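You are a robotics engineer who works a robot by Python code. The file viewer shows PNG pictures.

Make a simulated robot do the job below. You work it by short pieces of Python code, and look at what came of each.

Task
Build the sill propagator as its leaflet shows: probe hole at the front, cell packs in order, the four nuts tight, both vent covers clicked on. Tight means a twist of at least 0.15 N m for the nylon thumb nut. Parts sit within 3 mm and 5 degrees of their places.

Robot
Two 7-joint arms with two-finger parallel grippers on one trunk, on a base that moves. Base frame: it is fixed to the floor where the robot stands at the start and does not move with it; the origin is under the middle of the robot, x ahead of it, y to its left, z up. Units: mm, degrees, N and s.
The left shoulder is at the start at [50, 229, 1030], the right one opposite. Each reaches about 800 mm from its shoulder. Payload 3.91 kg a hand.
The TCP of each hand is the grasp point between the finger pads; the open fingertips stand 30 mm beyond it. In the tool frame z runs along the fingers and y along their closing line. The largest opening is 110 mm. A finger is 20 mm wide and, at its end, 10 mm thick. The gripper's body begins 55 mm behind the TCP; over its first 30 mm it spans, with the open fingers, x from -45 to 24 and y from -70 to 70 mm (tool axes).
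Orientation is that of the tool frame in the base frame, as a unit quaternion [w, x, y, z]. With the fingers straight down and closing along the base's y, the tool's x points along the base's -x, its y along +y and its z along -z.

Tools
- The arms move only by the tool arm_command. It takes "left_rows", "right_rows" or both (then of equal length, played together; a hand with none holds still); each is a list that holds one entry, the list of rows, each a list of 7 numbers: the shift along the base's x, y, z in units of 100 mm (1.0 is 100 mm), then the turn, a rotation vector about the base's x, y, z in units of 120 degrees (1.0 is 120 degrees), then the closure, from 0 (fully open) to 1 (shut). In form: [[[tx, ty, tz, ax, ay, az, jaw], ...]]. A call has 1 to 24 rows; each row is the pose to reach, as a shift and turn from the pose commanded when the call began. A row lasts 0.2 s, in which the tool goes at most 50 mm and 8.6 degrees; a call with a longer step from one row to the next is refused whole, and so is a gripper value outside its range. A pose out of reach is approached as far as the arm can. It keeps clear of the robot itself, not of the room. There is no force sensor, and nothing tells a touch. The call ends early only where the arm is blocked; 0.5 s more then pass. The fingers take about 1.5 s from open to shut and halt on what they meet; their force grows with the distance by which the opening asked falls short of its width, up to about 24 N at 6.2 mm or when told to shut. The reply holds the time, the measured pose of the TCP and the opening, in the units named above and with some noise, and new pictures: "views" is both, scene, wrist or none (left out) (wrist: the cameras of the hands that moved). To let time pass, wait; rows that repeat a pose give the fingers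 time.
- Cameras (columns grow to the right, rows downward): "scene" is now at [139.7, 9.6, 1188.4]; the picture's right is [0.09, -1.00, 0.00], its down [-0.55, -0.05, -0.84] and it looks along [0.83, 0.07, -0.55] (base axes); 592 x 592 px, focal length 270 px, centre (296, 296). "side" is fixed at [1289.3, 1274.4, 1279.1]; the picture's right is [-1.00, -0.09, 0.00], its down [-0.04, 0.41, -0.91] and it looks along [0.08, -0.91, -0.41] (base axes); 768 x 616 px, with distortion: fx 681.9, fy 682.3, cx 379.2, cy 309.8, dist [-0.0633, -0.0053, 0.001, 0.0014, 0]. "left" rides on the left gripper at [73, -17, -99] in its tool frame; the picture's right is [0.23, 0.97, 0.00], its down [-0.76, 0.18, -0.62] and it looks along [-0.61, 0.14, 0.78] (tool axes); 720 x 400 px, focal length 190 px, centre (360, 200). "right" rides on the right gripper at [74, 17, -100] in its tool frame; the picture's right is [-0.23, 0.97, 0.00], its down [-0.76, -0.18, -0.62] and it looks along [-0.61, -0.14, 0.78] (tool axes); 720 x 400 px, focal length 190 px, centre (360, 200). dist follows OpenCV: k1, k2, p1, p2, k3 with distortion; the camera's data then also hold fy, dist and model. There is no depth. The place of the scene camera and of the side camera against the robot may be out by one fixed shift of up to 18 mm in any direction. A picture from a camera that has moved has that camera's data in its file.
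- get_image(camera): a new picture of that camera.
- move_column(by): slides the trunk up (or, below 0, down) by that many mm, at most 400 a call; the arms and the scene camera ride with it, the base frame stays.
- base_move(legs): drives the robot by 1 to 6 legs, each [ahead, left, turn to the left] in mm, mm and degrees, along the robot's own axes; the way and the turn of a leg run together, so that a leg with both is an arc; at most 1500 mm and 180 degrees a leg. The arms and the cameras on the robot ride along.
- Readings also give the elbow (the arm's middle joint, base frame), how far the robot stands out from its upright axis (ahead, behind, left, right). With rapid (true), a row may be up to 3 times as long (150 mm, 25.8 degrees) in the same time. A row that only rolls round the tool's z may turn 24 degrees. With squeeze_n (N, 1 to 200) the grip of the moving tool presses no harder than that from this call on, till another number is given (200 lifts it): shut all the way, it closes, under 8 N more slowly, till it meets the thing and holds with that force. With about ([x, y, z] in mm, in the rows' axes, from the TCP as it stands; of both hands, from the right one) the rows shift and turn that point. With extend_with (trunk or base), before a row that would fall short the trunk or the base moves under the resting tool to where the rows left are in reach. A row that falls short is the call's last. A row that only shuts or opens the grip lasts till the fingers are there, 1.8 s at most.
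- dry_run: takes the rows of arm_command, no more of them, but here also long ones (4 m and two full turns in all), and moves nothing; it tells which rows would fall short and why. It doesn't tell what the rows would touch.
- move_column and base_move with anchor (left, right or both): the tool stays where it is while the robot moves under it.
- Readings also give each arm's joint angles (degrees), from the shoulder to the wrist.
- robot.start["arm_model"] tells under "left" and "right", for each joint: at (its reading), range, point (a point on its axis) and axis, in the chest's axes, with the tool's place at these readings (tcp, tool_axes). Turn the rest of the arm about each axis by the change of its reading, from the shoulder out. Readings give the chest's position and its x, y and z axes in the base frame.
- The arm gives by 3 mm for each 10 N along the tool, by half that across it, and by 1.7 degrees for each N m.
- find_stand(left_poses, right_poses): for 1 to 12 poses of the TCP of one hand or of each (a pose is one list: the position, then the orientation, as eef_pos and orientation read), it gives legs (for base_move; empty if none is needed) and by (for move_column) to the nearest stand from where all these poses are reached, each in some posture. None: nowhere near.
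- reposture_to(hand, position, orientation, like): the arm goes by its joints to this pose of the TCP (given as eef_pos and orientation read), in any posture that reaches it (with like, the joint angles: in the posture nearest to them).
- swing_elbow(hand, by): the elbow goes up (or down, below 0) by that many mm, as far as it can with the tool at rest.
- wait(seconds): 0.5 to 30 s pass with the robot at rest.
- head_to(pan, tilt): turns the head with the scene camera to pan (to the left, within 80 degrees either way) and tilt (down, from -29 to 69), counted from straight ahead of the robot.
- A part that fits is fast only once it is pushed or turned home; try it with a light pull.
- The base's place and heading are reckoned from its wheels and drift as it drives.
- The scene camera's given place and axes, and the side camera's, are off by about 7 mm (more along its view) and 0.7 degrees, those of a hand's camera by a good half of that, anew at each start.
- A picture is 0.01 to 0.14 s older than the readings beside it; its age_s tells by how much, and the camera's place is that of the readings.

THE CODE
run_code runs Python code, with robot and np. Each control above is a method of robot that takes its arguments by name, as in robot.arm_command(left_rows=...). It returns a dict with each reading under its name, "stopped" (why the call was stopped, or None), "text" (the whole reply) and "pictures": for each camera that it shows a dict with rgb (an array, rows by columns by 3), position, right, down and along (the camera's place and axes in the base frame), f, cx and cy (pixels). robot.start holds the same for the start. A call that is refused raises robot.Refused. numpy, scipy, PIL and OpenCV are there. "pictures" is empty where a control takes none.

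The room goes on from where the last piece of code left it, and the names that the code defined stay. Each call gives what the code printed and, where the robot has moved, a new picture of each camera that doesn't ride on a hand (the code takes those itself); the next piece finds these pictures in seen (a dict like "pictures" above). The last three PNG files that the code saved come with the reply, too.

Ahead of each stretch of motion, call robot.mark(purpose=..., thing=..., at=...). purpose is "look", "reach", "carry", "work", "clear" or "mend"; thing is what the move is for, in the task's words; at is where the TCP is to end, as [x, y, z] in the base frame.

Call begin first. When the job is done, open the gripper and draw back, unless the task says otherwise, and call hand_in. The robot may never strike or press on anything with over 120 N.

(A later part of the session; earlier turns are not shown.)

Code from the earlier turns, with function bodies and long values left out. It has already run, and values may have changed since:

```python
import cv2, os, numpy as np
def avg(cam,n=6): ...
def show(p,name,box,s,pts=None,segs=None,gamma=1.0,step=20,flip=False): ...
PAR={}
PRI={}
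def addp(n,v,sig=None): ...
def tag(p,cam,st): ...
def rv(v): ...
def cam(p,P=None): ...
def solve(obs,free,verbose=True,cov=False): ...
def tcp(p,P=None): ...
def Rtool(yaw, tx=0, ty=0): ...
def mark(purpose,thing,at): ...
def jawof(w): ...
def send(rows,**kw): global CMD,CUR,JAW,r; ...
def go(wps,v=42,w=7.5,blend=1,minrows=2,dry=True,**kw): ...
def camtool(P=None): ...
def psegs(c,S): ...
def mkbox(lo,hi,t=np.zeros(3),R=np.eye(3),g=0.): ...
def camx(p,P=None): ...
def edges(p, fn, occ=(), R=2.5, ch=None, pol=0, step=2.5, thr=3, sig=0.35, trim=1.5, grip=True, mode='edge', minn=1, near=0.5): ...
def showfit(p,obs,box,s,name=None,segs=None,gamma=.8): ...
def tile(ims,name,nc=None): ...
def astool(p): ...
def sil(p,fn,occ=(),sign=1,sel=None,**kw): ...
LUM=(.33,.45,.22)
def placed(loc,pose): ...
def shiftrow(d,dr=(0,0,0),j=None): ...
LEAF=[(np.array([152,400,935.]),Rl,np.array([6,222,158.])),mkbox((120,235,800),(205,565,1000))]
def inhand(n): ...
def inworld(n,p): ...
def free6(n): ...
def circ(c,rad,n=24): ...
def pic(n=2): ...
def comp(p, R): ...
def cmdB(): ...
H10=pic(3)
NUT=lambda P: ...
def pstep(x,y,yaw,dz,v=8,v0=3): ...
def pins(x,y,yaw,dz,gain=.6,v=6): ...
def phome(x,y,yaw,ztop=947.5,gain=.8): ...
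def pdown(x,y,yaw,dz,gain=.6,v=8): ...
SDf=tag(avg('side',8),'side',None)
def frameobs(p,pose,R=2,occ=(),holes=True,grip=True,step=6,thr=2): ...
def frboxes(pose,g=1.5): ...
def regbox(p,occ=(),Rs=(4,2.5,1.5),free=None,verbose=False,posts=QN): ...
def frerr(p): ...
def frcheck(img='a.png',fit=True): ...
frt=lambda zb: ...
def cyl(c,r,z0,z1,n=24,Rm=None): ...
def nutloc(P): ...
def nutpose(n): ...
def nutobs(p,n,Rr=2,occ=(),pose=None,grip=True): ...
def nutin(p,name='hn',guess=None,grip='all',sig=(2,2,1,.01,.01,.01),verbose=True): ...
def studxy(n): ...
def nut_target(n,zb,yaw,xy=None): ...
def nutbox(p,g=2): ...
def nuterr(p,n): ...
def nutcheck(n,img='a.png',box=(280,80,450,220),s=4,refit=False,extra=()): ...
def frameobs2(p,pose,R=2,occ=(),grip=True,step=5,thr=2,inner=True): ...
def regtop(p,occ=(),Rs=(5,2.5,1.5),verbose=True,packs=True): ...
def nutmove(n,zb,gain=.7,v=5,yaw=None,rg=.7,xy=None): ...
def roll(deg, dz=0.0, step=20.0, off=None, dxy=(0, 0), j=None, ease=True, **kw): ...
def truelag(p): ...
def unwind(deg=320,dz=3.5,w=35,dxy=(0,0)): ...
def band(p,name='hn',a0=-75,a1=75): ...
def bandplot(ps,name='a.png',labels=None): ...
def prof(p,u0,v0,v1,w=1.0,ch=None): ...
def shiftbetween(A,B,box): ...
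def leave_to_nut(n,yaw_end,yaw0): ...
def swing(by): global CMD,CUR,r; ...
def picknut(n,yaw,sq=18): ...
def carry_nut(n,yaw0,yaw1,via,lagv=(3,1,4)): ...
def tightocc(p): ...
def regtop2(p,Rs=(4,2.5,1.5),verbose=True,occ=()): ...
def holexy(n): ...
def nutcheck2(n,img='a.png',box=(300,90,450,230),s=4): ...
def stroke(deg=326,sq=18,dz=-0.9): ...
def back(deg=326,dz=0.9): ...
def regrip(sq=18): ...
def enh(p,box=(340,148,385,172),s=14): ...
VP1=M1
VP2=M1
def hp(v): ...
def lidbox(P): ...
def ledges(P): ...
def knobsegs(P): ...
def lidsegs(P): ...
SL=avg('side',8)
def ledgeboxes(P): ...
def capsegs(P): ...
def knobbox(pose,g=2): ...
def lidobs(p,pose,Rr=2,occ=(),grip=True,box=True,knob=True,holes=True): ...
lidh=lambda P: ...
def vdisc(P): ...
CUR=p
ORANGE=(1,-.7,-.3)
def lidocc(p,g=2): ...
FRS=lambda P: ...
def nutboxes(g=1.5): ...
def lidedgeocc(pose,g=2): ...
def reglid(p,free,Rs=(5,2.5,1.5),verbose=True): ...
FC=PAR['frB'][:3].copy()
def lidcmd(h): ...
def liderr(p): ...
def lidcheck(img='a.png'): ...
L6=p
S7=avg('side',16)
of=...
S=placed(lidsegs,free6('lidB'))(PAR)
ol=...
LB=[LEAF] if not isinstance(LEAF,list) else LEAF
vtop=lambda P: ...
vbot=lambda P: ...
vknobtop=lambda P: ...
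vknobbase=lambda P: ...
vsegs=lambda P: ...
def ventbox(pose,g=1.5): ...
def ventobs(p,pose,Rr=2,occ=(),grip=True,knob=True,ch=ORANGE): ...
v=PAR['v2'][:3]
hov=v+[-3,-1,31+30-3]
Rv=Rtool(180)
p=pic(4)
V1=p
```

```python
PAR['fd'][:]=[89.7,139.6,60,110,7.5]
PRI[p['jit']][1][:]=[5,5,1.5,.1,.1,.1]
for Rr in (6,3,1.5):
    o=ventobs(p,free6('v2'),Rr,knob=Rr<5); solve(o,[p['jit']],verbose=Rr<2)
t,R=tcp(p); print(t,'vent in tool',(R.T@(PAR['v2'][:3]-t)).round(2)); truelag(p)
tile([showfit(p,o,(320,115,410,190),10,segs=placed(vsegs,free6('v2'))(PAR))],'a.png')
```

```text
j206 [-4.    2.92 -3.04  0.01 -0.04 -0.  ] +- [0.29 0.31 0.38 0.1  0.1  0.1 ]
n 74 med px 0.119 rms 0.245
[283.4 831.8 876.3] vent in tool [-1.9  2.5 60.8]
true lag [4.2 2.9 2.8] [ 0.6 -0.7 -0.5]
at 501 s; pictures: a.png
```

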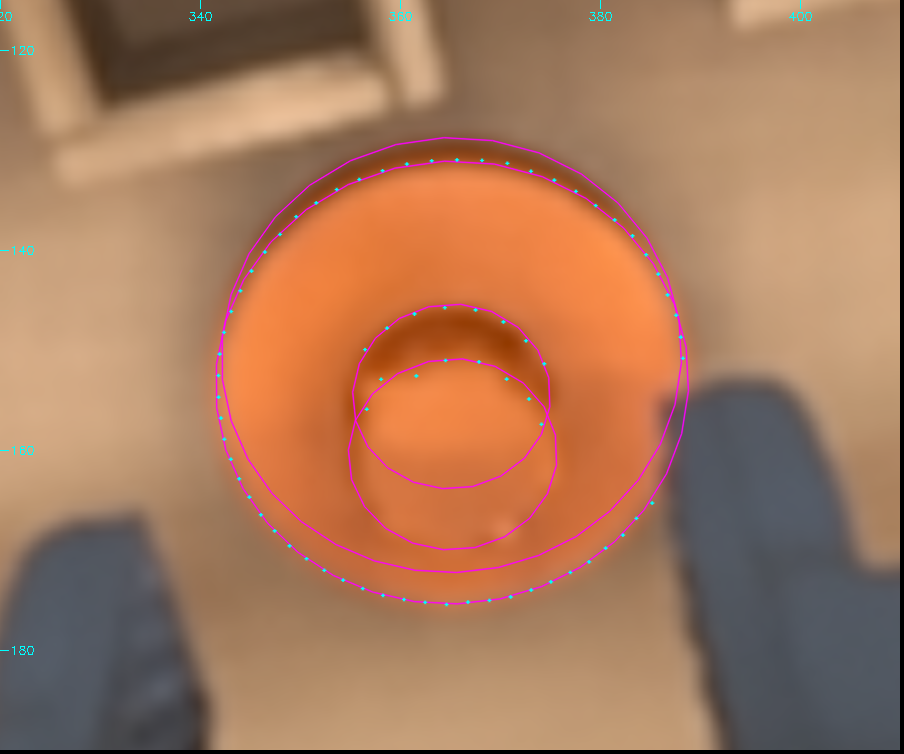

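```python
pg,Rg=comp(PAR['v2'][:3]+[0,0,31],Rtool(180)); print(pg)
go([(pg+[0,0,12],Rg,jawof(31),12),(pg,Rg,jawof(29),5)])
p=pic(4); V2=p; PRI[p['jit']]=(PAR[V1['jit']].copy(),np.array([3,3,1.5,.1,.1,.1])); PAR[p['jit']][:]=PAR[V1['jit']]
for Rr in (4,2.5,1.5):
    o=ventobs(p,free6('v2'),Rr); solve(o,[p['jit']],verbose=Rr<2)
t,R=tcp(p); print(t,'vent in tool',(R.T@(PAR['v2'][:3]-t)).round(2)); truelag(p)
S8=avg('side',6)
tile([showfit(p,o,(315,125,410,215),7,segs=placed(vsegs,free6('v2'))(PAR)),show(S8,None,(440,310,490,355),12,gamma=.8)],'a.png')
```

```text
[278.  827.  843.7]
t 502.6 tcp [283.1 828.4 848. ] yaw -179.93 lag [5.19 1.32 4.29] [ 0.33 -0.8  -0.37] w 29.9 q [  54   69  -82   88 -103   64   81] elb [ 221.  571. 1177.] chest 1252.8
j207 [-3.16  4.32 -1.87  0.03 -0.07 -0.  ] +- [0.23 0.26 0.35 0.1  0.1  0.1 ]
n 58 med px 0.151 rms 0.311
[280.  832.7 846.1] vent in tool [ 2.1  2.6 30.6]
true lag [2.  5.6 2.4] [ 0.3 -0.9 -0.4]
at 503 s; pictures: scene, side, a.png
```

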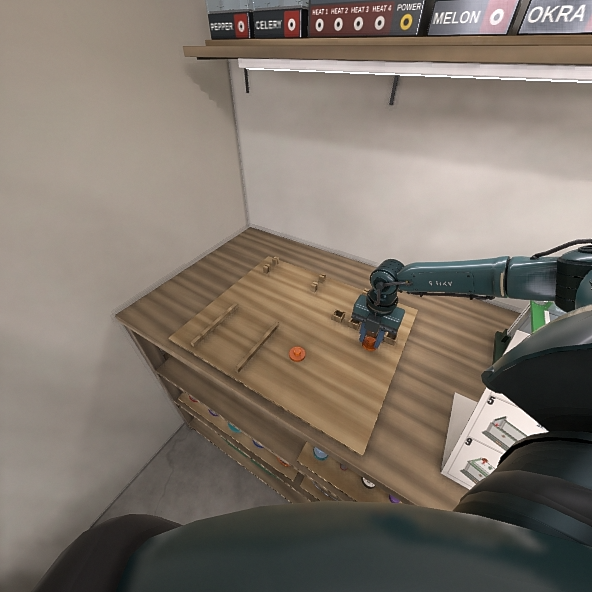

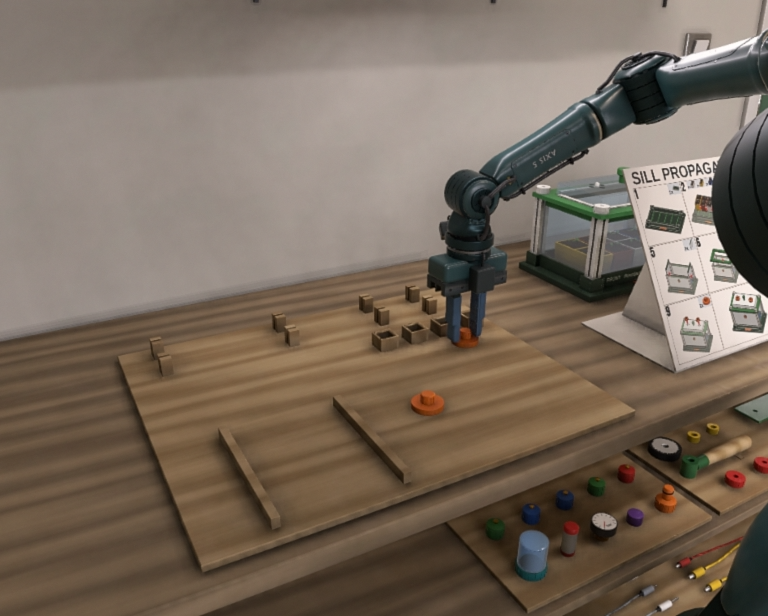

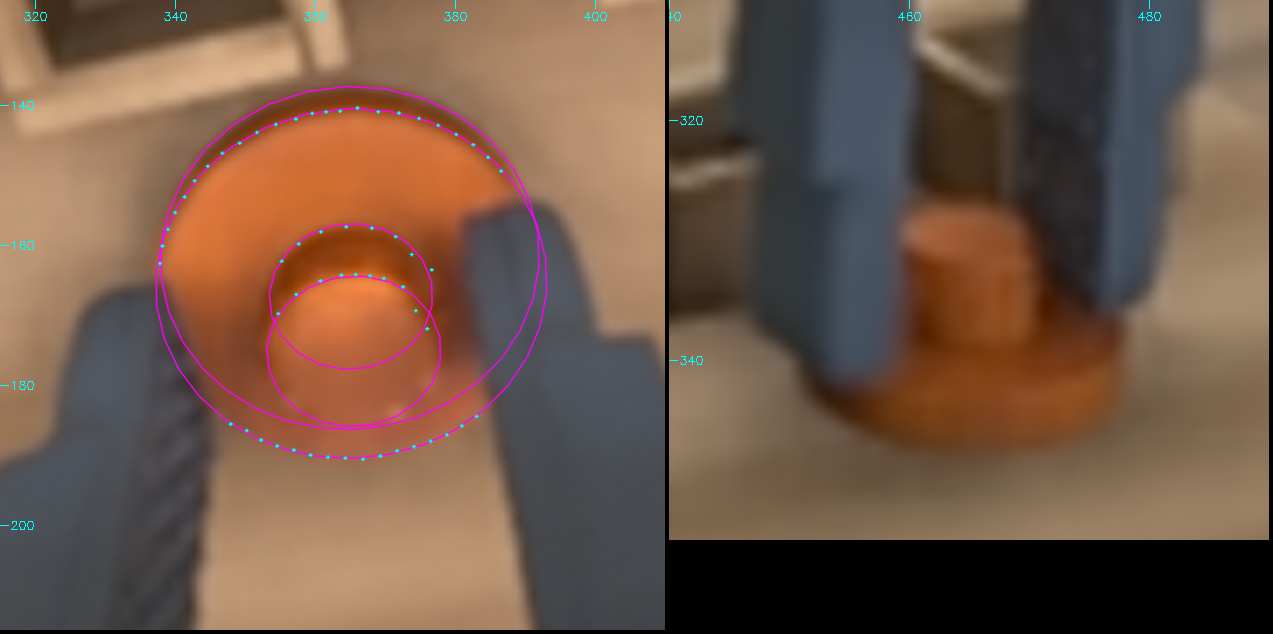

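```python
d=np.array([1.3,-1.7,0])
send([shiftrow(d,j=jawof(24))]+[shiftrow(d,j=1.0)]*4,squeeze_n=200)
p=pic(4); V3=p
addp('hv',[0.5,0,31.3,0,0,0],[3,1,1.5,1,1,.01])
def ventin(p,verbose=True,Rs=(4,2.5,1.5)):
    T=astool(p)
    for Rr in Rs:
        o=ventobs(T,inhand('hv'),Rr,grip='all'); solve(o,['hv'],verbose=verbose and Rr==Rs[-1])
    return T,o
T,o=ventin(p)
tile([showfit(T,o,(315,125,410,215),7,segs=placed(vsegs,inhand('hv'))(PAR))],'a.png')
```

```text
t 503.9 tcp [285.1 826.9 848.9] yaw -179.95 lag [5.85 1.51 5.15] [ 0.42 -0.85 -0.39] w 16.4 q [  54   69  -82   87 -102   64   80] elb [ 221.  567. 1177.] chest 1252.8
hv [ 0.53  0.4  31.79  0.07 -0.69 -0.  ] +- [0.26 0.14 0.52 0.73 0.46 0.01]
n 40 med px 0.102 rms 0.187
at 504 s; pictures: scene, side, a.png
```

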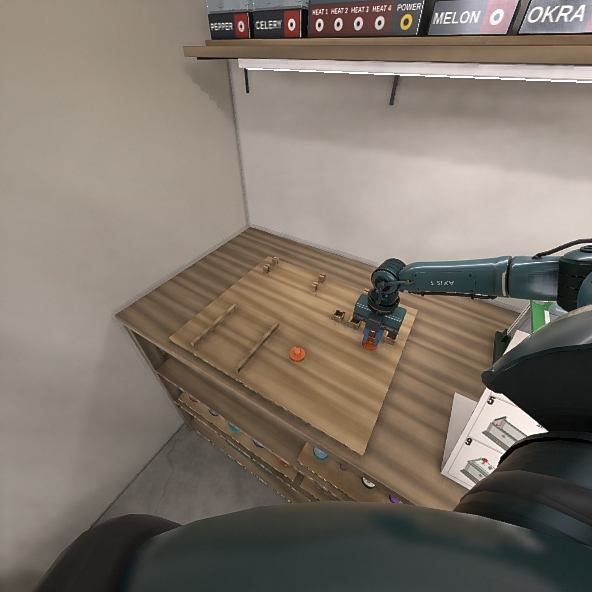

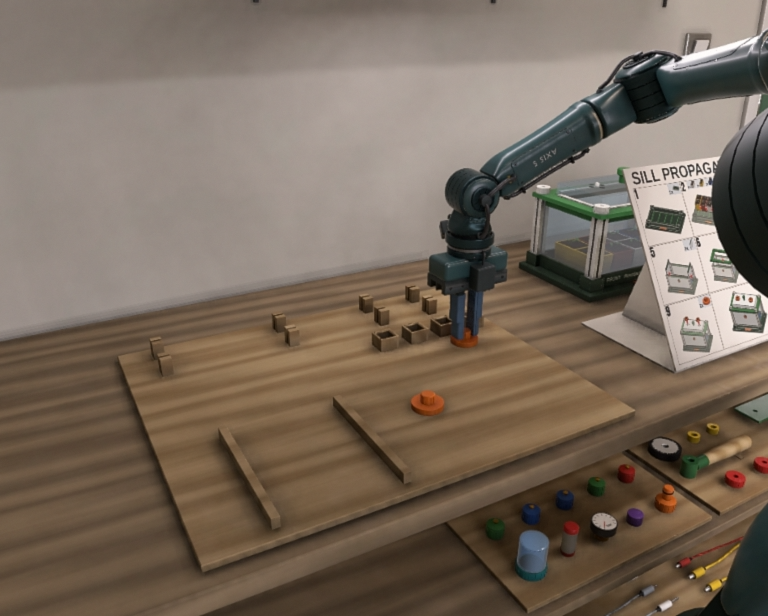

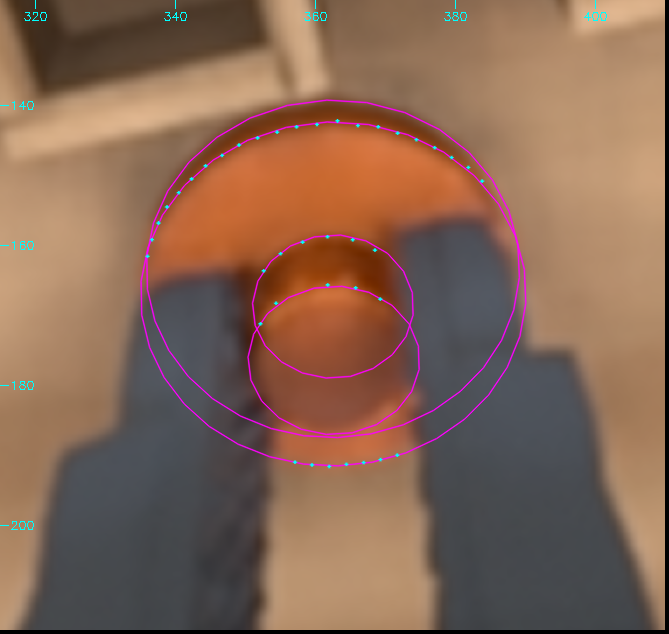

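```python
PAR['lidB'][3:5]=0; PAR['lidB'][2]=981.3
def pegpt(s): t,R=free6('lidB')(PAR); return t+R@[0,s*65.8,0]
pc,Rc=cmdB(); PG=pegpt(-1); print(PG)
mark('carry','vent cover',PG+[0,0,38])
Rv=rv([-.5,.6,0])@Rtool(179.5); hov=PG+[-5.5,-2.5,38+12-4.5]
go([(pc+[-1,0,8],Rc,None,8),(pc+[0,-3,55],Rc,None,28),((335,770,1000),Rv,None),((396,620,1064),Rv,None),((hov[0],hov[1]+22,1062),Rv,None),(hov+[0,1,20],Rv,None,22),(hov,Rv,None,10)])
def ventcheck(s,img='a.png',others=(),hand=True):
    p=pic(6); PRI['hv']=(PAR['hv'].copy(),np.array([1.5,.5,1,1,1,.01]))
    if hand: T,oh=ventin(p,Rs=(3,1.5))
    else: oh=[]
    VB=ventbox(inworld('hv',p),2)+list(others); PRI[p['jit']][1][:]=[3,3,3,.2,.2,.2]
    for Rr in (5,2.5,1.5):
        ol=lidobs(p,free6('lidB'),Rr,occ=VB+nutboxes(),box=False); solve(ol,[p['jit']],verbose=Rr<2)
    t,R=inworld('hv',p)(PAR); b=t+R@[0,0,-PAR['vd'][1]]; e=b-pegpt(s)
    print('cover bottom - peg foot',e.round(2),'tilt',np.degrees([-R[1,2],R[0,2]]).round(2)); truelag(p)
    if img: tile([show(p,None,(130,0,630,250),2.4,gamma=.8,pts=[(q['uv'],(0,255,255)) for q in ol]+[(q['uv'],(255,0,0)) for q in oh])],img)
    return p,e
p,e=ventcheck(-1); V4=p
```

```text
[402.5 324.2 981.3]
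t 508.4 tcp [ 402.8  323.  1031.5] yaw 178.87 lag [5.88 1.24 4.65] [ 0.31 -1.06 -0.63] w 16.6 q [ 78 117 -98  54 -75  78  -4] elb [ 110.  371. 1274.] chest 1250.0
hv [ 2.87  0.64 29.38 -0.31 -2.12 -0.  ] +- [0.23 0.1  0.45 0.71 0.46 0.01]
n 34 med px 0.336 rms 0.614
j209 [-2.    3.6  -0.65 -0.36 -0.42  0.  ] +- [0.23 0.18 0.16 0.05 0.08 0.03]
n 254 med px 0.323 rms 0.463
cover bottom - peg foot [ 1.6  1.3 14.2] tilt [-0.2  1.2]
true lag [3.9 4.8 4. ] [-0.1 -1.5 -0.6]
at 508 s; pictures: scene, side, a.png
```

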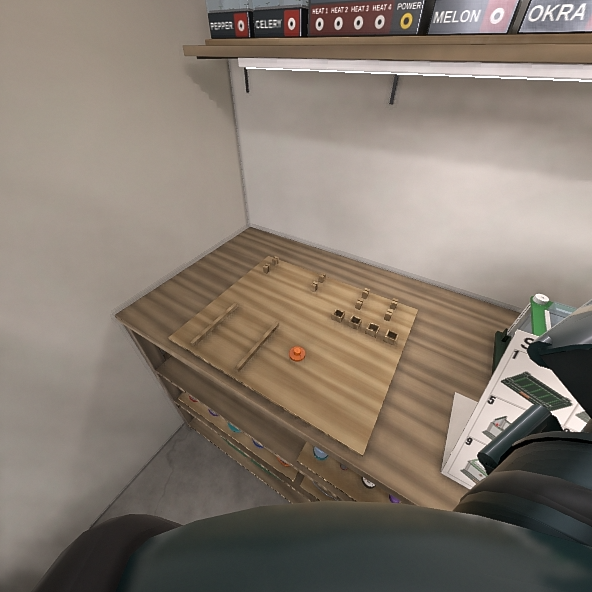

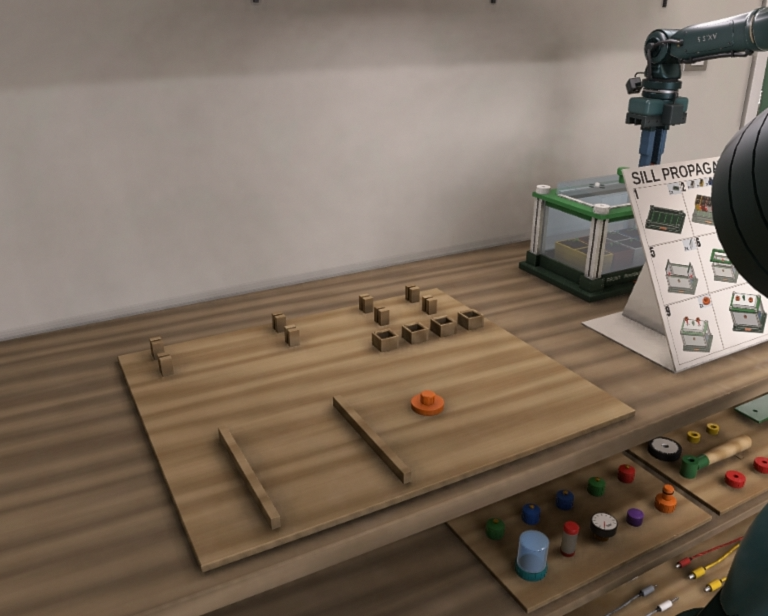

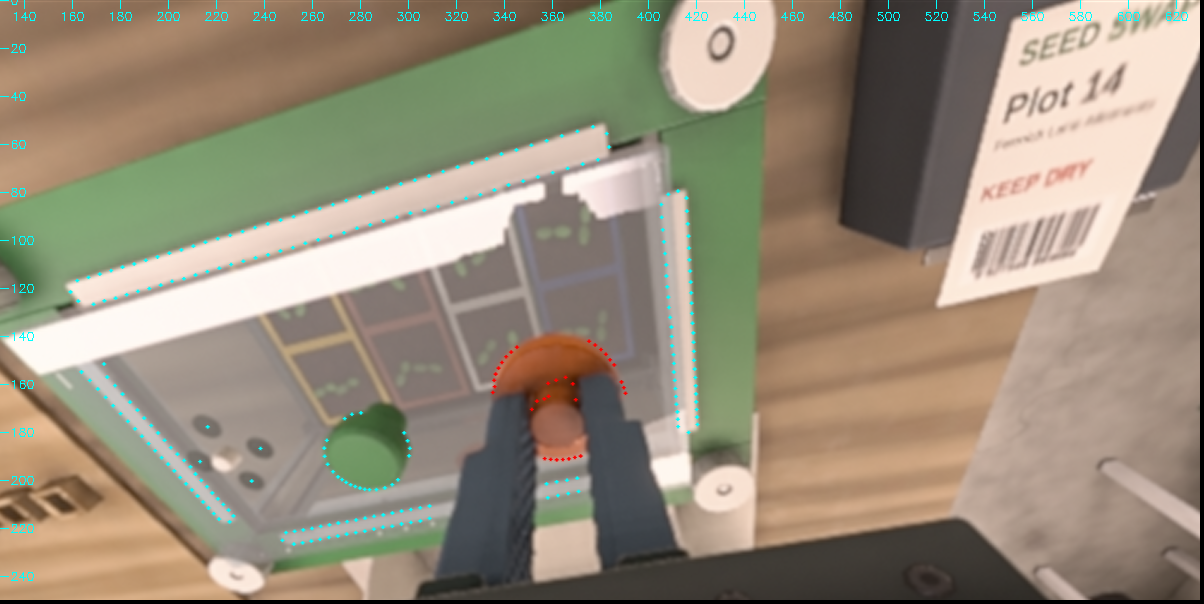

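```python
PAR['hv'][:]=[0.53,0.4,31.8,0,0,0]; PRI['hv']=(PAR['hv'].copy(),np.array([1.5,.5,1,.7,.7,.01]))
T=astool(V4); T3=astool(V3)
Sg=placed(vsegs,inhand('hv'))(PAR)
tile([show(T3,None,(325,130,400,200),8,gamma=.8),show(T,None,(325,130,400,200),8,gamma=.8),show(T3,None,(325,130,400,200),8,gamma=.8,segs=psegs(camtool(),Sg)),show(T,None,(325,130,400,200),8,gamma=.8,segs=psegs(camtool(),Sg))],'a.png',2)
```

```text
at 508 s; pictures: a.png
```

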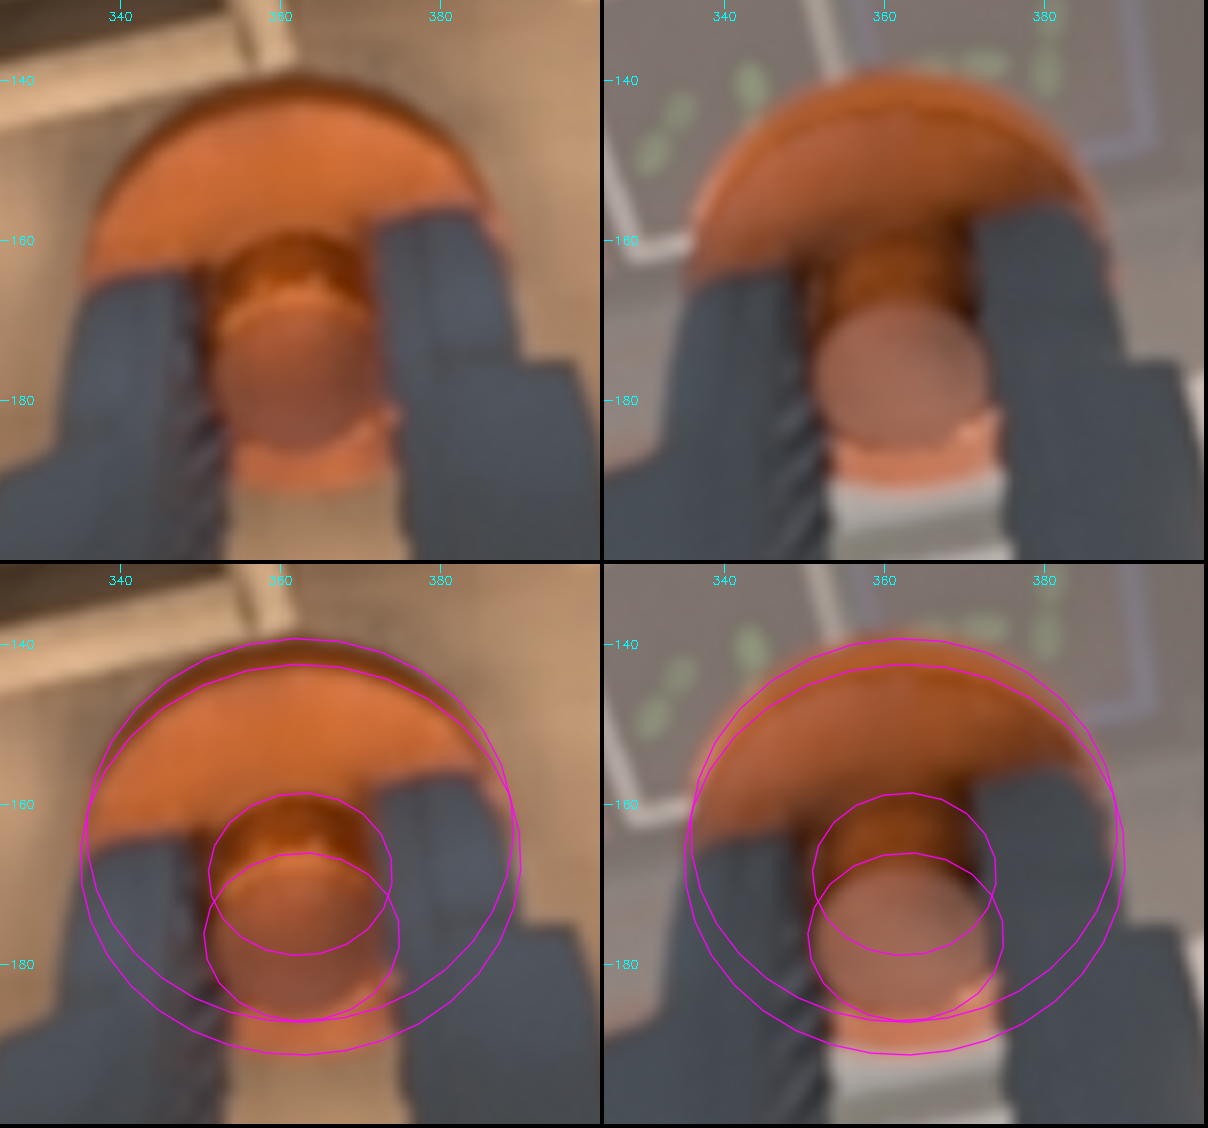

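```python
vdisc=lambda P:np.concatenate([vtop(P),vbot(P)])
def ventobs2(p,pose,Rr=2,occ=(),grip=True):
    t,R=pose(PAR); d=PAR['vd']; KB=[mkbox([-d[2]]*2+[0],[d[2]]*2+[d[3]],t,R,.5)]
    return sil(p,placed(vdisc,pose),list(occ)+KB,R=Rr,ch=ORANGE,step=2,thr=2,sig=.3,trim=0,grip=grip)
PRI['vd']=(np.array([20.9,6,8.7,11.4]),np.array([.2,1.5,.3,.5]))
for Rr in (2,1.5):
    o3=ventobs(T3,inhand('hv'),Rr,grip='all'); o4=ventobs2(T,inhand('hv'),Rr,grip='all')
    oV=ventobs(VP1,free6('v1'),Rr)+ventobs(VP2,free6('v1'),Rr)+ventobs(H10,free6('v1'),Rr)+ventobs(SL,free6('v1'),Rr)
    solve(o3+o4+oV,['hv','vd','v1'],verbose=Rr<2)
def ventin(p,verbose=True,Rs=(4,2.5,1.5),board=False):
    T=astool(p)
    for Rr in Rs:
        o=(ventobs if board else ventobs2)(T,inhand('hv'),Rr,grip='all'); solve(o,['hv'],verbose=verbose and Rr==Rs[-1])
    return T,o
p,e=ventcheck(-1,hand=False)
print(PAR['lidd'])
```

```text
hv [ 0.06  0.01 32.79 -0.98 -0.48 -0.  ] +- [0.2  0.08 0.41 0.46 0.35 0.01]
vd [21.06  6.96  8.64 11.46] +- [0.02 0.28 0.05 0.14]
v1 [154.29 979.09 815.76   0.     0.    -0.  ] +- [0.03 0.03 0.05 0.01 0.01 0.01]
n 340 med px 0.207 rms 0.407
j210 [-2.04  3.67 -0.59 -0.38 -0.43  0.01] +- [0.23 0.18 0.16 0.05 0.08 0.03]
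n 253 med px 0.322 rms 0.462
cover bottom - peg foot [-1.   2.1  9.8] tilt [ 0.4 -0.4]
true lag [3.9 4.9 4.1] [-0.1 -1.5 -0.6]
[ 58.2 108.2  28.5  20.6   8.3  94.5  45.3   1.4]
at 508 s; pictures: a.png
```

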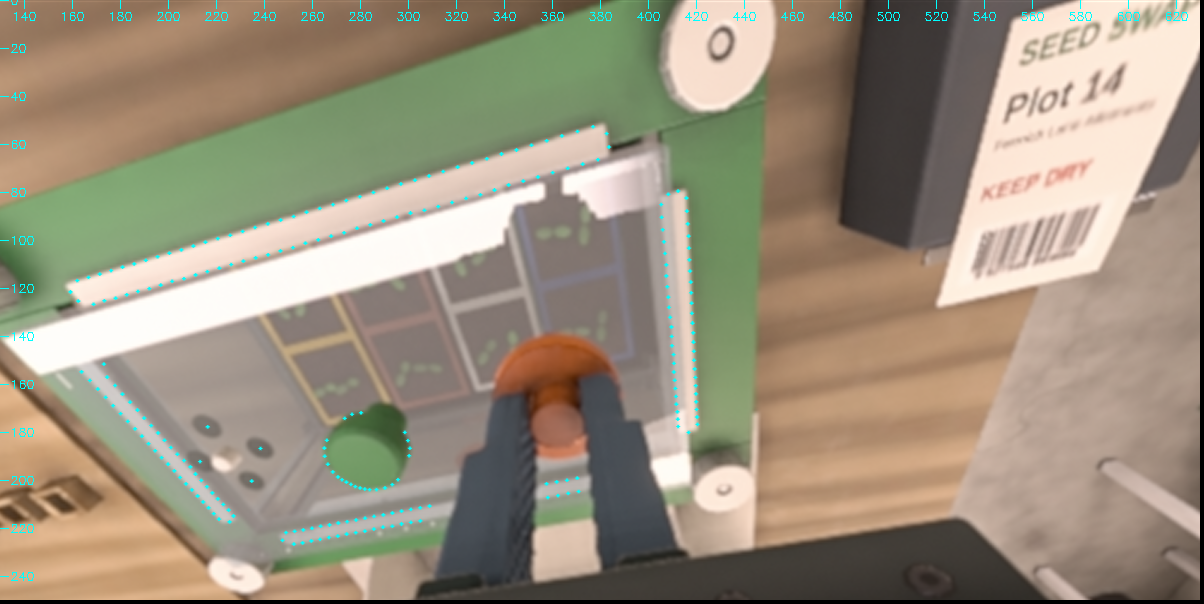

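```python
pc,Rc=cmdB()
go([(pc+[.7,-1.4,-2.2],Rc,None,1.5)])
p,e=ventcheck(-1,hand=False,img=None)
```

```text
t 509.4 tcp [ 402.3  322.  1028.7] yaw 178.88 lag [4.65 1.69 4.1 ] [ 0.3  -1.11 -0.61] w 16.6 q [ 78 117 -98  53 -75  78  -4] elb [ 106.  373. 1271.] chest 1250.0
j211 [-1.13  3.72  1.3  -0.41 -0.41 -0.02] +- [0.22 0.18 0.16 0.05 0.08 0.03]
n 256 med px 0.318 rms 0.463
cover bottom - peg foot [-0.7  1.2  9. ] tilt [ 0.4 -0.5]
true lag [3.5 5.4 5.4] [-0.1 -1.5 -0.6]
at 509 s; pictures: scene, side
```

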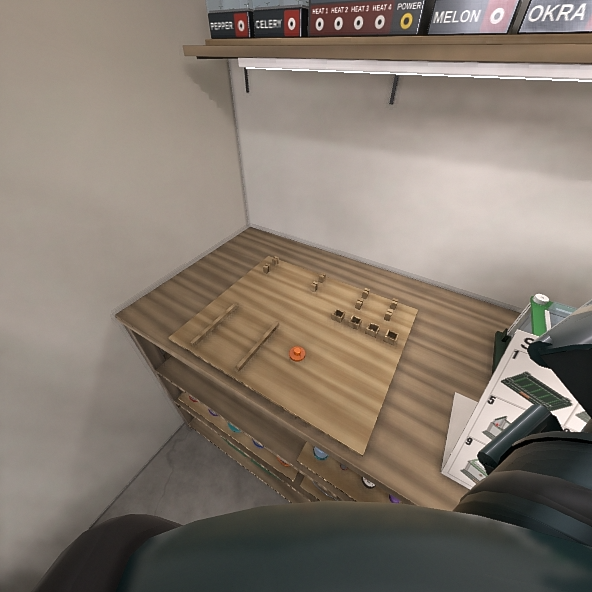

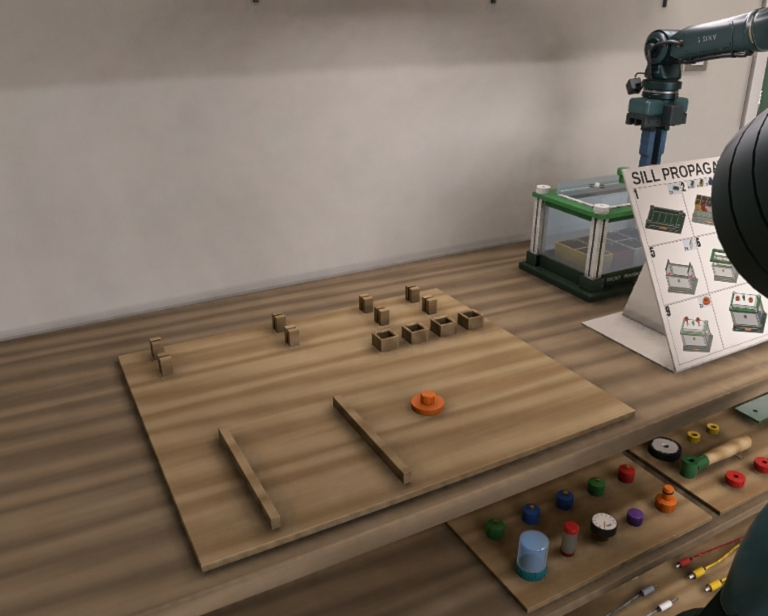

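```python
pc,Rc=cmdB()
go([(pc+[.6,-1.0,-1.2],Rc,None,1.2),(pc+[.6,-1.0,-7],Rc,None,2)])
p,e=ventcheck(-1,hand=True,img='a.png'); V5=p
```

```text
t 510.8 tcp [ 405.1  320.6 1022.1] yaw 178.9 lag [6.87 1.24 4.51] [ 0.24 -1.17 -0.59] w 16.6 q [ 79 116 -99  52 -74  78  -5] elb [ 112.  371. 1270.] chest 1250.0
hv [ 0.07 -0.12 32.76 -0.84 -0.28 -0.  ] +- [0.17 0.1  0.46 0.86 0.66 0.01]
n 32 med px 0.081 rms 0.102
j212 [-4.24  4.23  1.19 -0.36 -0.43 -0.46] +- [0.21 0.17 0.15 0.05 0.07 0.03]
n 260 med px 0.353 rms 0.501
cover bottom - peg foot [-0.8  0.4  2.3] tilt [ 0.2 -0.7]
true lag [2.6 5.5 5.7] [-0.1 -1.6 -1.1]
at 511 s; pictures: scene, side, a.png
```

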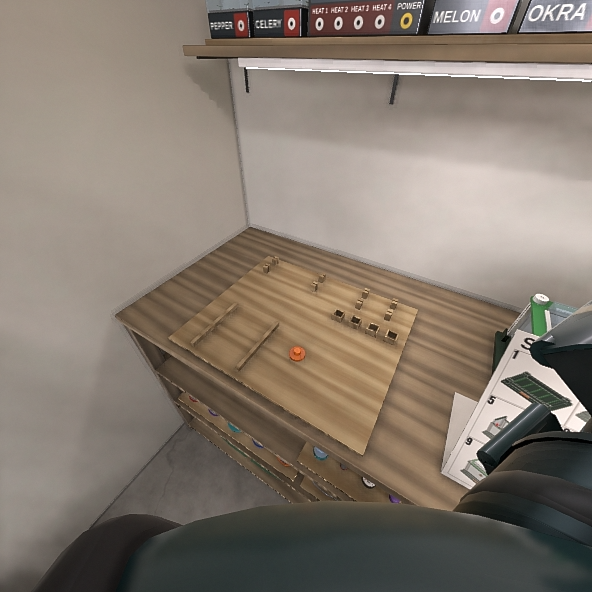

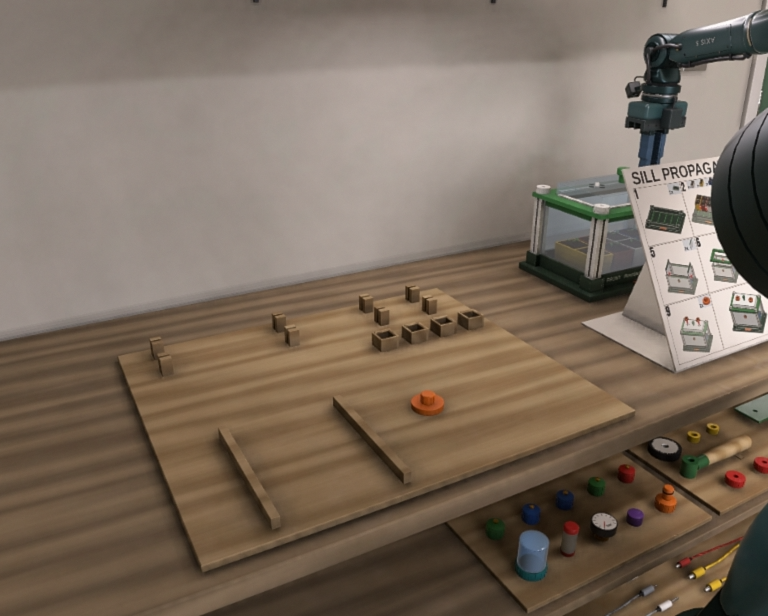

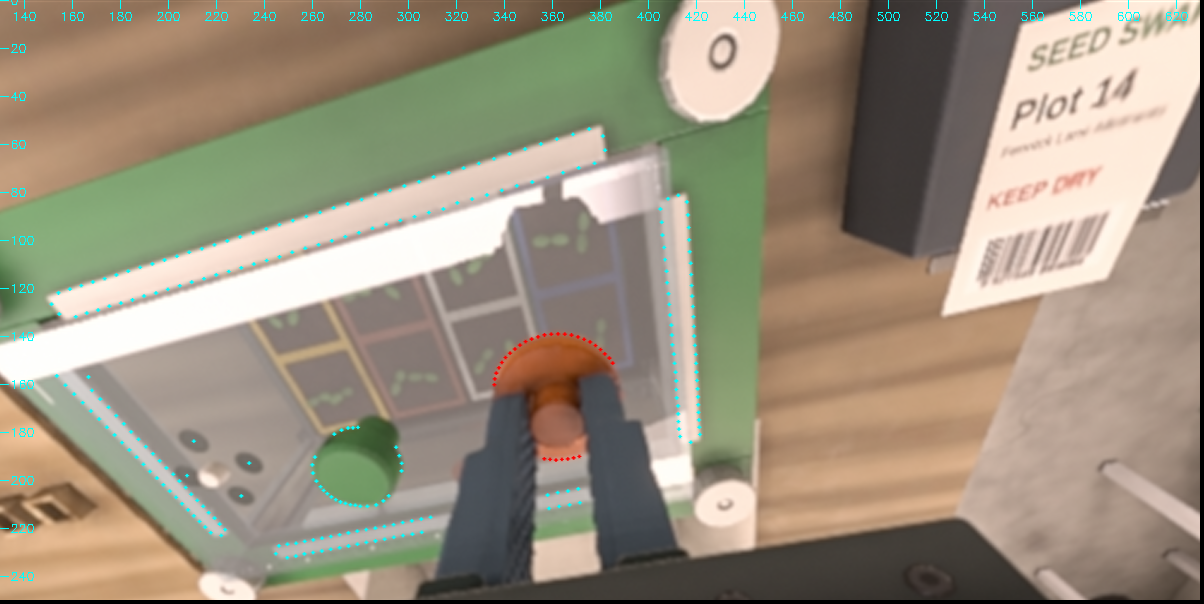

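```python
pc,Rc=cmdB(); Z0=pc[2]
mark('work','vent cover',tcp(CUR)[0]-[0,0,3])
go([(pc+[0,0,-9],Rc,None,2)])
p,e=ventcheck(-1,hand=True,img='a.png'); V6=p
```

```text
t 512.3 tcp [ 403.5  320.1 1021.3] yaw 178.72 lag [ 5.2   0.81 12.65] [ 0.28 -1.62 -0.77] w 16.6 q [  79  117 -100   53  -74   77   -5] elb [ 112.  373. 1270.] chest 1250.8
hv [ 0.14  0.03 32.26 -1.04 -0.91 -0.  ] +- [0.17 0.1  0.45 0.87 0.67 0.01]
n 32 med px 0.074 rms 0.102
j213 [-5.39 -1.81  2.16  0.42 -1.19 -0.4 ] +- [0.25 0.28 0.25 0.08 0.08 0.03]
n 221 med px 0.311 rms 0.647
cover bottom - peg foot [-2.9 -5.7  2.9] tilt [ 1.3 -1.3]
true lag [-0.2 -1.  14.8] [ 0.7 -2.8 -1.2]
at 512 s; pictures: scene, side, a.png
```

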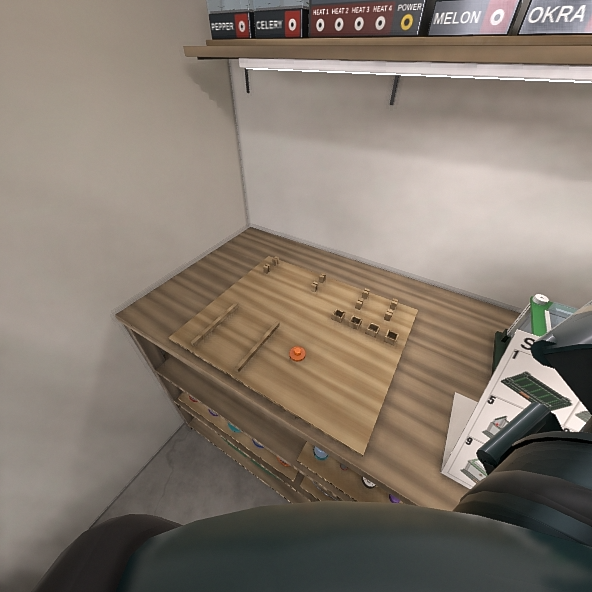

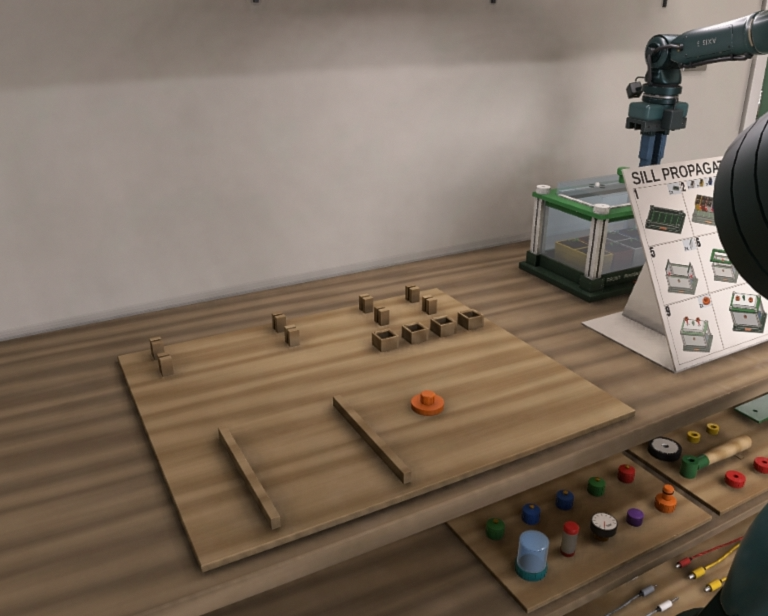

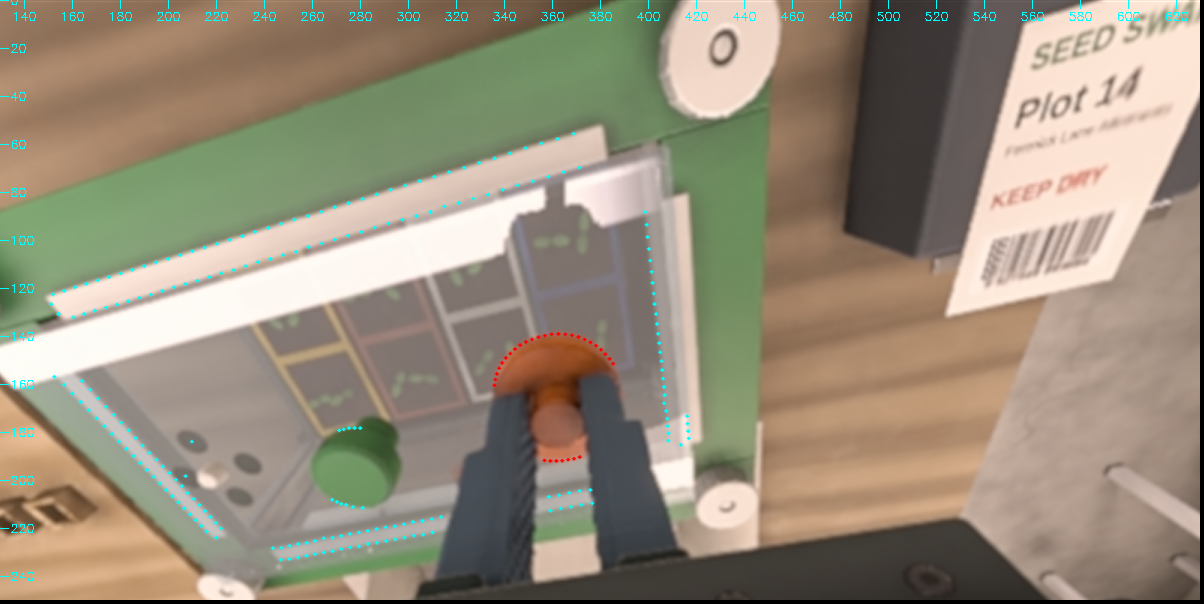

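```python
JL=[PAR[V5['jit']].copy()]
def ventcheck(s,img='a.png',others=(),hand=True,p=None,Rs=(4,2.5,1.5)):
    p=p or pic(6); PRI['hv']=(PAR['hv'].copy(),np.array([1.5,.5,1,.5,.5,.01]))
    if hand: T,oh=ventin(p,Rs=(3,1.5))
    else: oh=[]
    PAR[p['jit']][:]=JL[0]; PRI[p['jit']]=(JL[0].copy(),np.array([3,3,3,.5,.5,.5]))
    VB=ventbox(inworld('hv',p),2)+list(others)
    for Rr in Rs:
        ol=lidobs(p,free6('lidB'),Rr,occ=VB+nutboxes(),box=False); solve(ol,[p['jit']],verbose=Rr<2)
    JL[0]=PAR[p['jit']].copy()
    t,R=inworld('hv',p)(PAR); b=t+R@[0,0,-PAR['vd'][1]]; e=b-pegpt(s)
    tt,Rt=tcp(p)
    print('cover bottom - peg foot',e.round(2),'tilt',np.degrees([-R[1,2],R[0,2]]).round(2),'peg foot in tool',(Rt.T@(pegpt(s)-tt)).round(2)); truelag(p)
    if img: tile([show(p,None,(130,0,630,250),2.4,gamma=.8,pts=[(q['uv'],(0,255,255)) for q in ol]+[(q['uv'],(255,0,0)) for q in oh])],img)
    return p,e
hv6=PAR['hv'].copy()
p,e=ventcheck(-1,p=V5,img=None); p,e=ventcheck(-1,p=V6)
```

```text
hv [ 0.04 -0.13 32.91 -0.97 -0.65 -0.  ] +- [0.15 0.09 0.38 0.48 0.44 0.01]
n 32 med px 0.086 rms 0.108
j212 [-4.57  4.33  1.38 -0.39 -0.54 -0.47] +- [0.22 0.17 0.15 0.05 0.08 0.03]
n 259 med px 0.355 rms 0.494
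cover bottom - peg foot [-1.2  0.5  2.3] tilt [ 0.3 -0.5] peg foot in tool [ 1.1  0.1 42.2]
true lag [ 2.3  5.6 14.9] [-0.1 -1.7 -1.1]
hv [ 0.13  0.02 32.3  -1.03 -0.86  0.  ] +- [0.15 0.09 0.38 0.48 0.44 0.01]
n 32 med px 0.072 rms 0.102
j213 [-3.47  5.06  1.01 -0.35 -0.53 -0.32] +- [0.21 0.17 0.15 0.05 0.08 0.03]
n 262 med px 0.349 rms 0.482
cover bottom - peg foot [-1.4  0.7  1.7] tilt [ 0.5 -0.7] peg foot in tool [ 1.4  0.5 41. ]
true lag [ 1.7  5.9 13.7] [-0.1 -2.1 -1.1]
at 512 s; pictures: a.png
```

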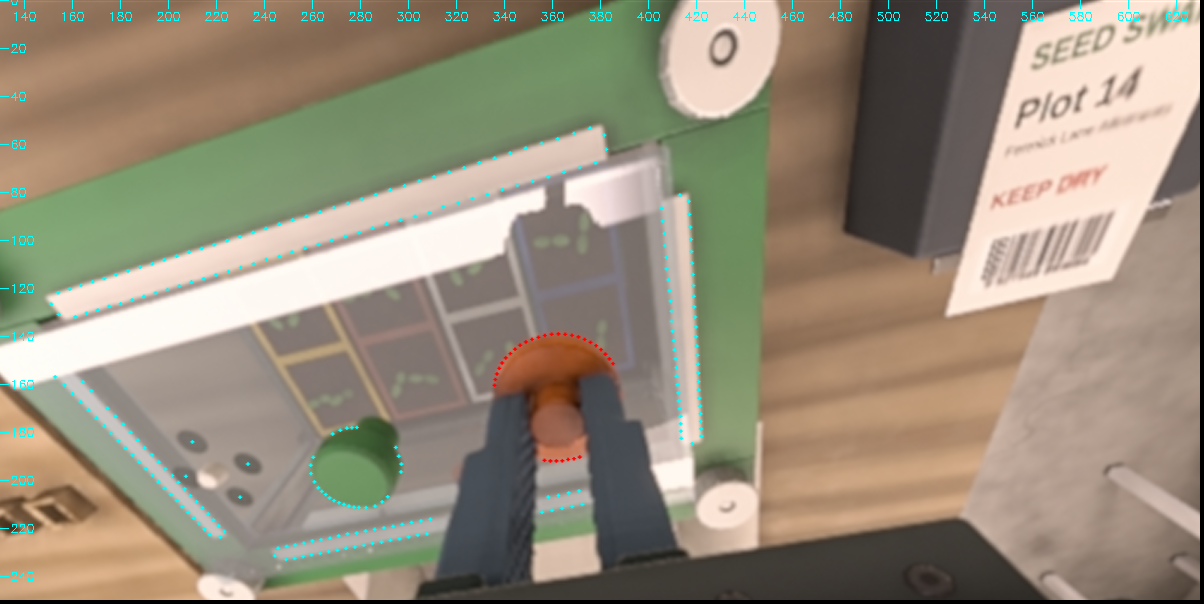

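```python
pc,Rc=cmdB()
go([(pc+[0,0,8],Rc,None,4),(pc+[0,0,11],Rc,None,1.5)])
p,e=ventcheck(-1,hand=True,img='a.png'); V7=p
print(JL[0]-PAR[V6['jit']])
```

```text
t 513.9 tcp [ 404.   321.5 1024.8] yaw 178.76 lag [5.73 2.13 5.25] [ 0.35 -0.84 -0.73] w 16.6 q [ 78 117 -98  53 -74  79  -5] elb [ 114.  372. 1268.] chest 1245.9
hv [-0.04  0.14 32.75 -0.86 -0.84  0.  ] +- [0.15 0.09 0.38 0.48 0.44 0.01]
n 32 med px 0.065 rms 0.155
j214 [-4.84  3.55 -1.92 -0.2  -1.05 -0.21] +- [0.22 0.17 0.15 0.05 0.08 0.03]
n 263 med px 0.333 rms 0.476
cover bottom - peg foot [-2.4  0.6  1.9] tilt [ 0.6 -0.4] peg foot in tool [ 2.2  0.6 41.6]
true lag [1.1 5.8 3.3] [ 0.2 -1.9 -0.9]
[-1.4 -1.5 -2.9  0.1 -0.5  0.1]
at 514 s; pictures: scene, side, a.png
```

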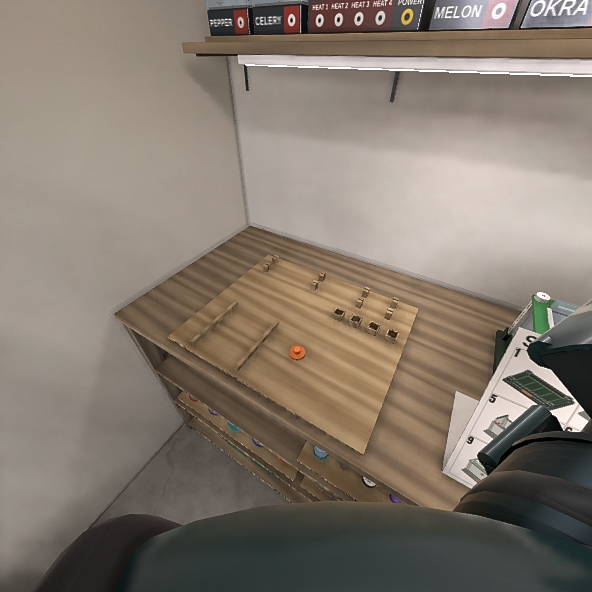

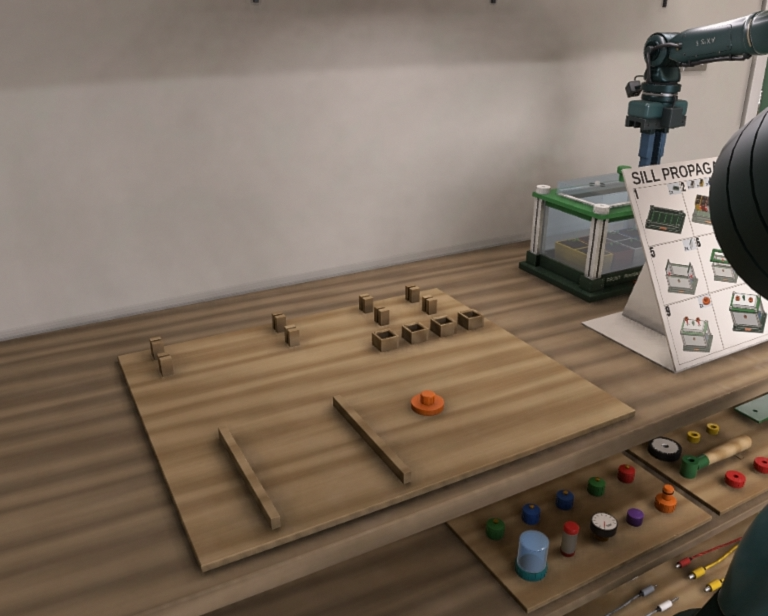

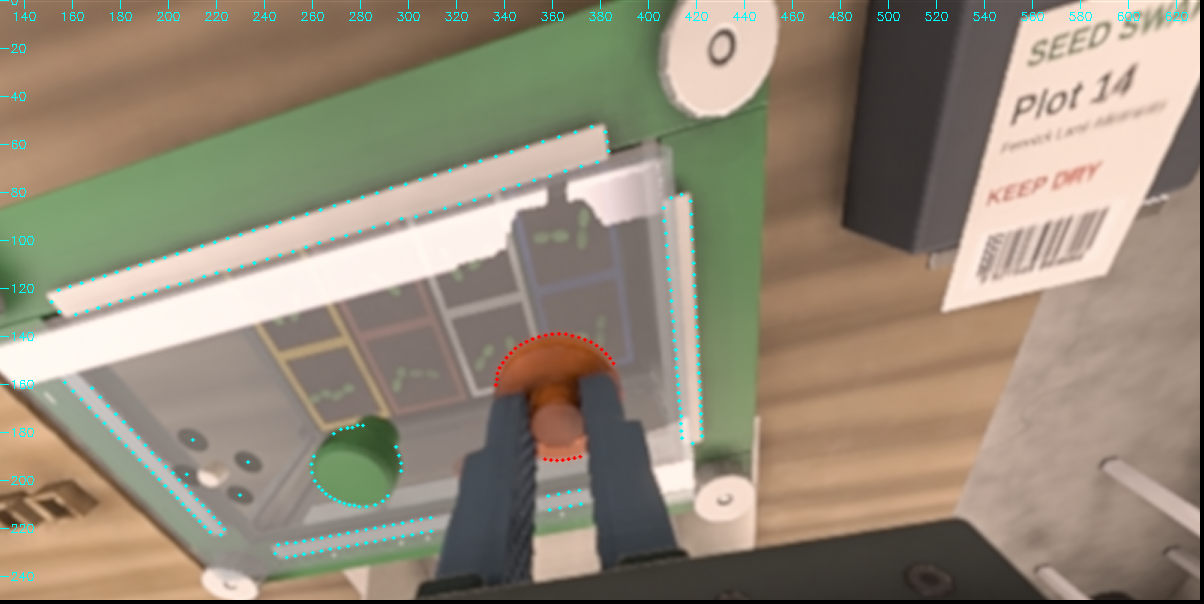

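```python
pc,Rc=cmdB()
go([(pc+[0,0,-5],Rc,None,2.5)])
mark('clear','vent cover',tcp(CUR)[0]+[0,0,50])
send([shiftrow([0,0,0.5],j=jawof(24)),shiftrow([0,0,1],j=jawof(30)),shiftrow([0,0,5],j=jawof(32)),shiftrow([0,0,28],j=jawof(34)),shiftrow([0,2,48],j=jawof(34)),shiftrow([0,8,54],j=jawof(34))])
p=pic(6); V8=p
addp('vA',np.r_[pegpt(-1)+[0,0,7],0,0,0],[3,3,3,2,2,.01]); PRI['lidB']=(PAR['lidB'].copy(),np.array([3,3,3,2,2,2]))
PAR[p['jit']][:]=PAR[L6['jit']]; PRI[p['jit']][1][:]=[3,3,3,.3,.3,.3]
for Rr in (4,2.5,1.5):
    VB=ventbox(free6('vA'),1)
    ol=lidobs(p,free6('lidB'),Rr,occ=VB+nutboxes(),box=False); of=frameobs2(p,free6('frB'),Rr,lidedgeocc(free6('lidB'))+nutboxes()+VB,step=4,thr=1.5,inner=False); ov=ventobs2(p,free6('vA'),Rr)
    solve(ol+of+ov,[p['jit'],'lidB','vA'],verbose=Rr<2)
print('cover top - peg foot',PAR['vA'][:3]-pegpt(-1))
tile([showfit(p,ol+of+ov,(150,10,500,240),3.4)],'a.png')
```

```text
t 514.7 tcp [ 403.7  321.9 1022.1] yaw 178.81 lag [5.4  2.55 7.46] [ 0.56 -0.96 -0.69] w 16.6 q [ 79 116 -99  52 -74  78  -5] elb [ 111.  373. 1266.] chest 1246.2
t 516.8 tcp [ 402.1  327.7 1074.3] yaw 178.87 lag [3.87 0.37 5.73] [ 0.46 -0.89 -0.63] w 34.2 q [ 72 119 -87  55 -75  84  -3] elb [ 104.  369. 1289.] chest 1246.1
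j215 [ 2.05  4.51  0.01 -0.24  0.27 -0.11] +- [0.52 0.66 0.42 0.14 0.13 0.03]
lidB [405.38 389.5  982.51   0.08   0.91  -0.84] +- [0.1  0.24 0.2  0.15 0.17 0.05]
vA [403.37 324.23 988.89   0.17   1.05  -0.  ] +- [0.18 0.26 0.56 1.25 1.21 0.01]
n 410 med px 0.19 rms 0.298
cover top - peg foot [-1.   0.5  6.5]
at 517 s; pictures: scene, side, a.png
```

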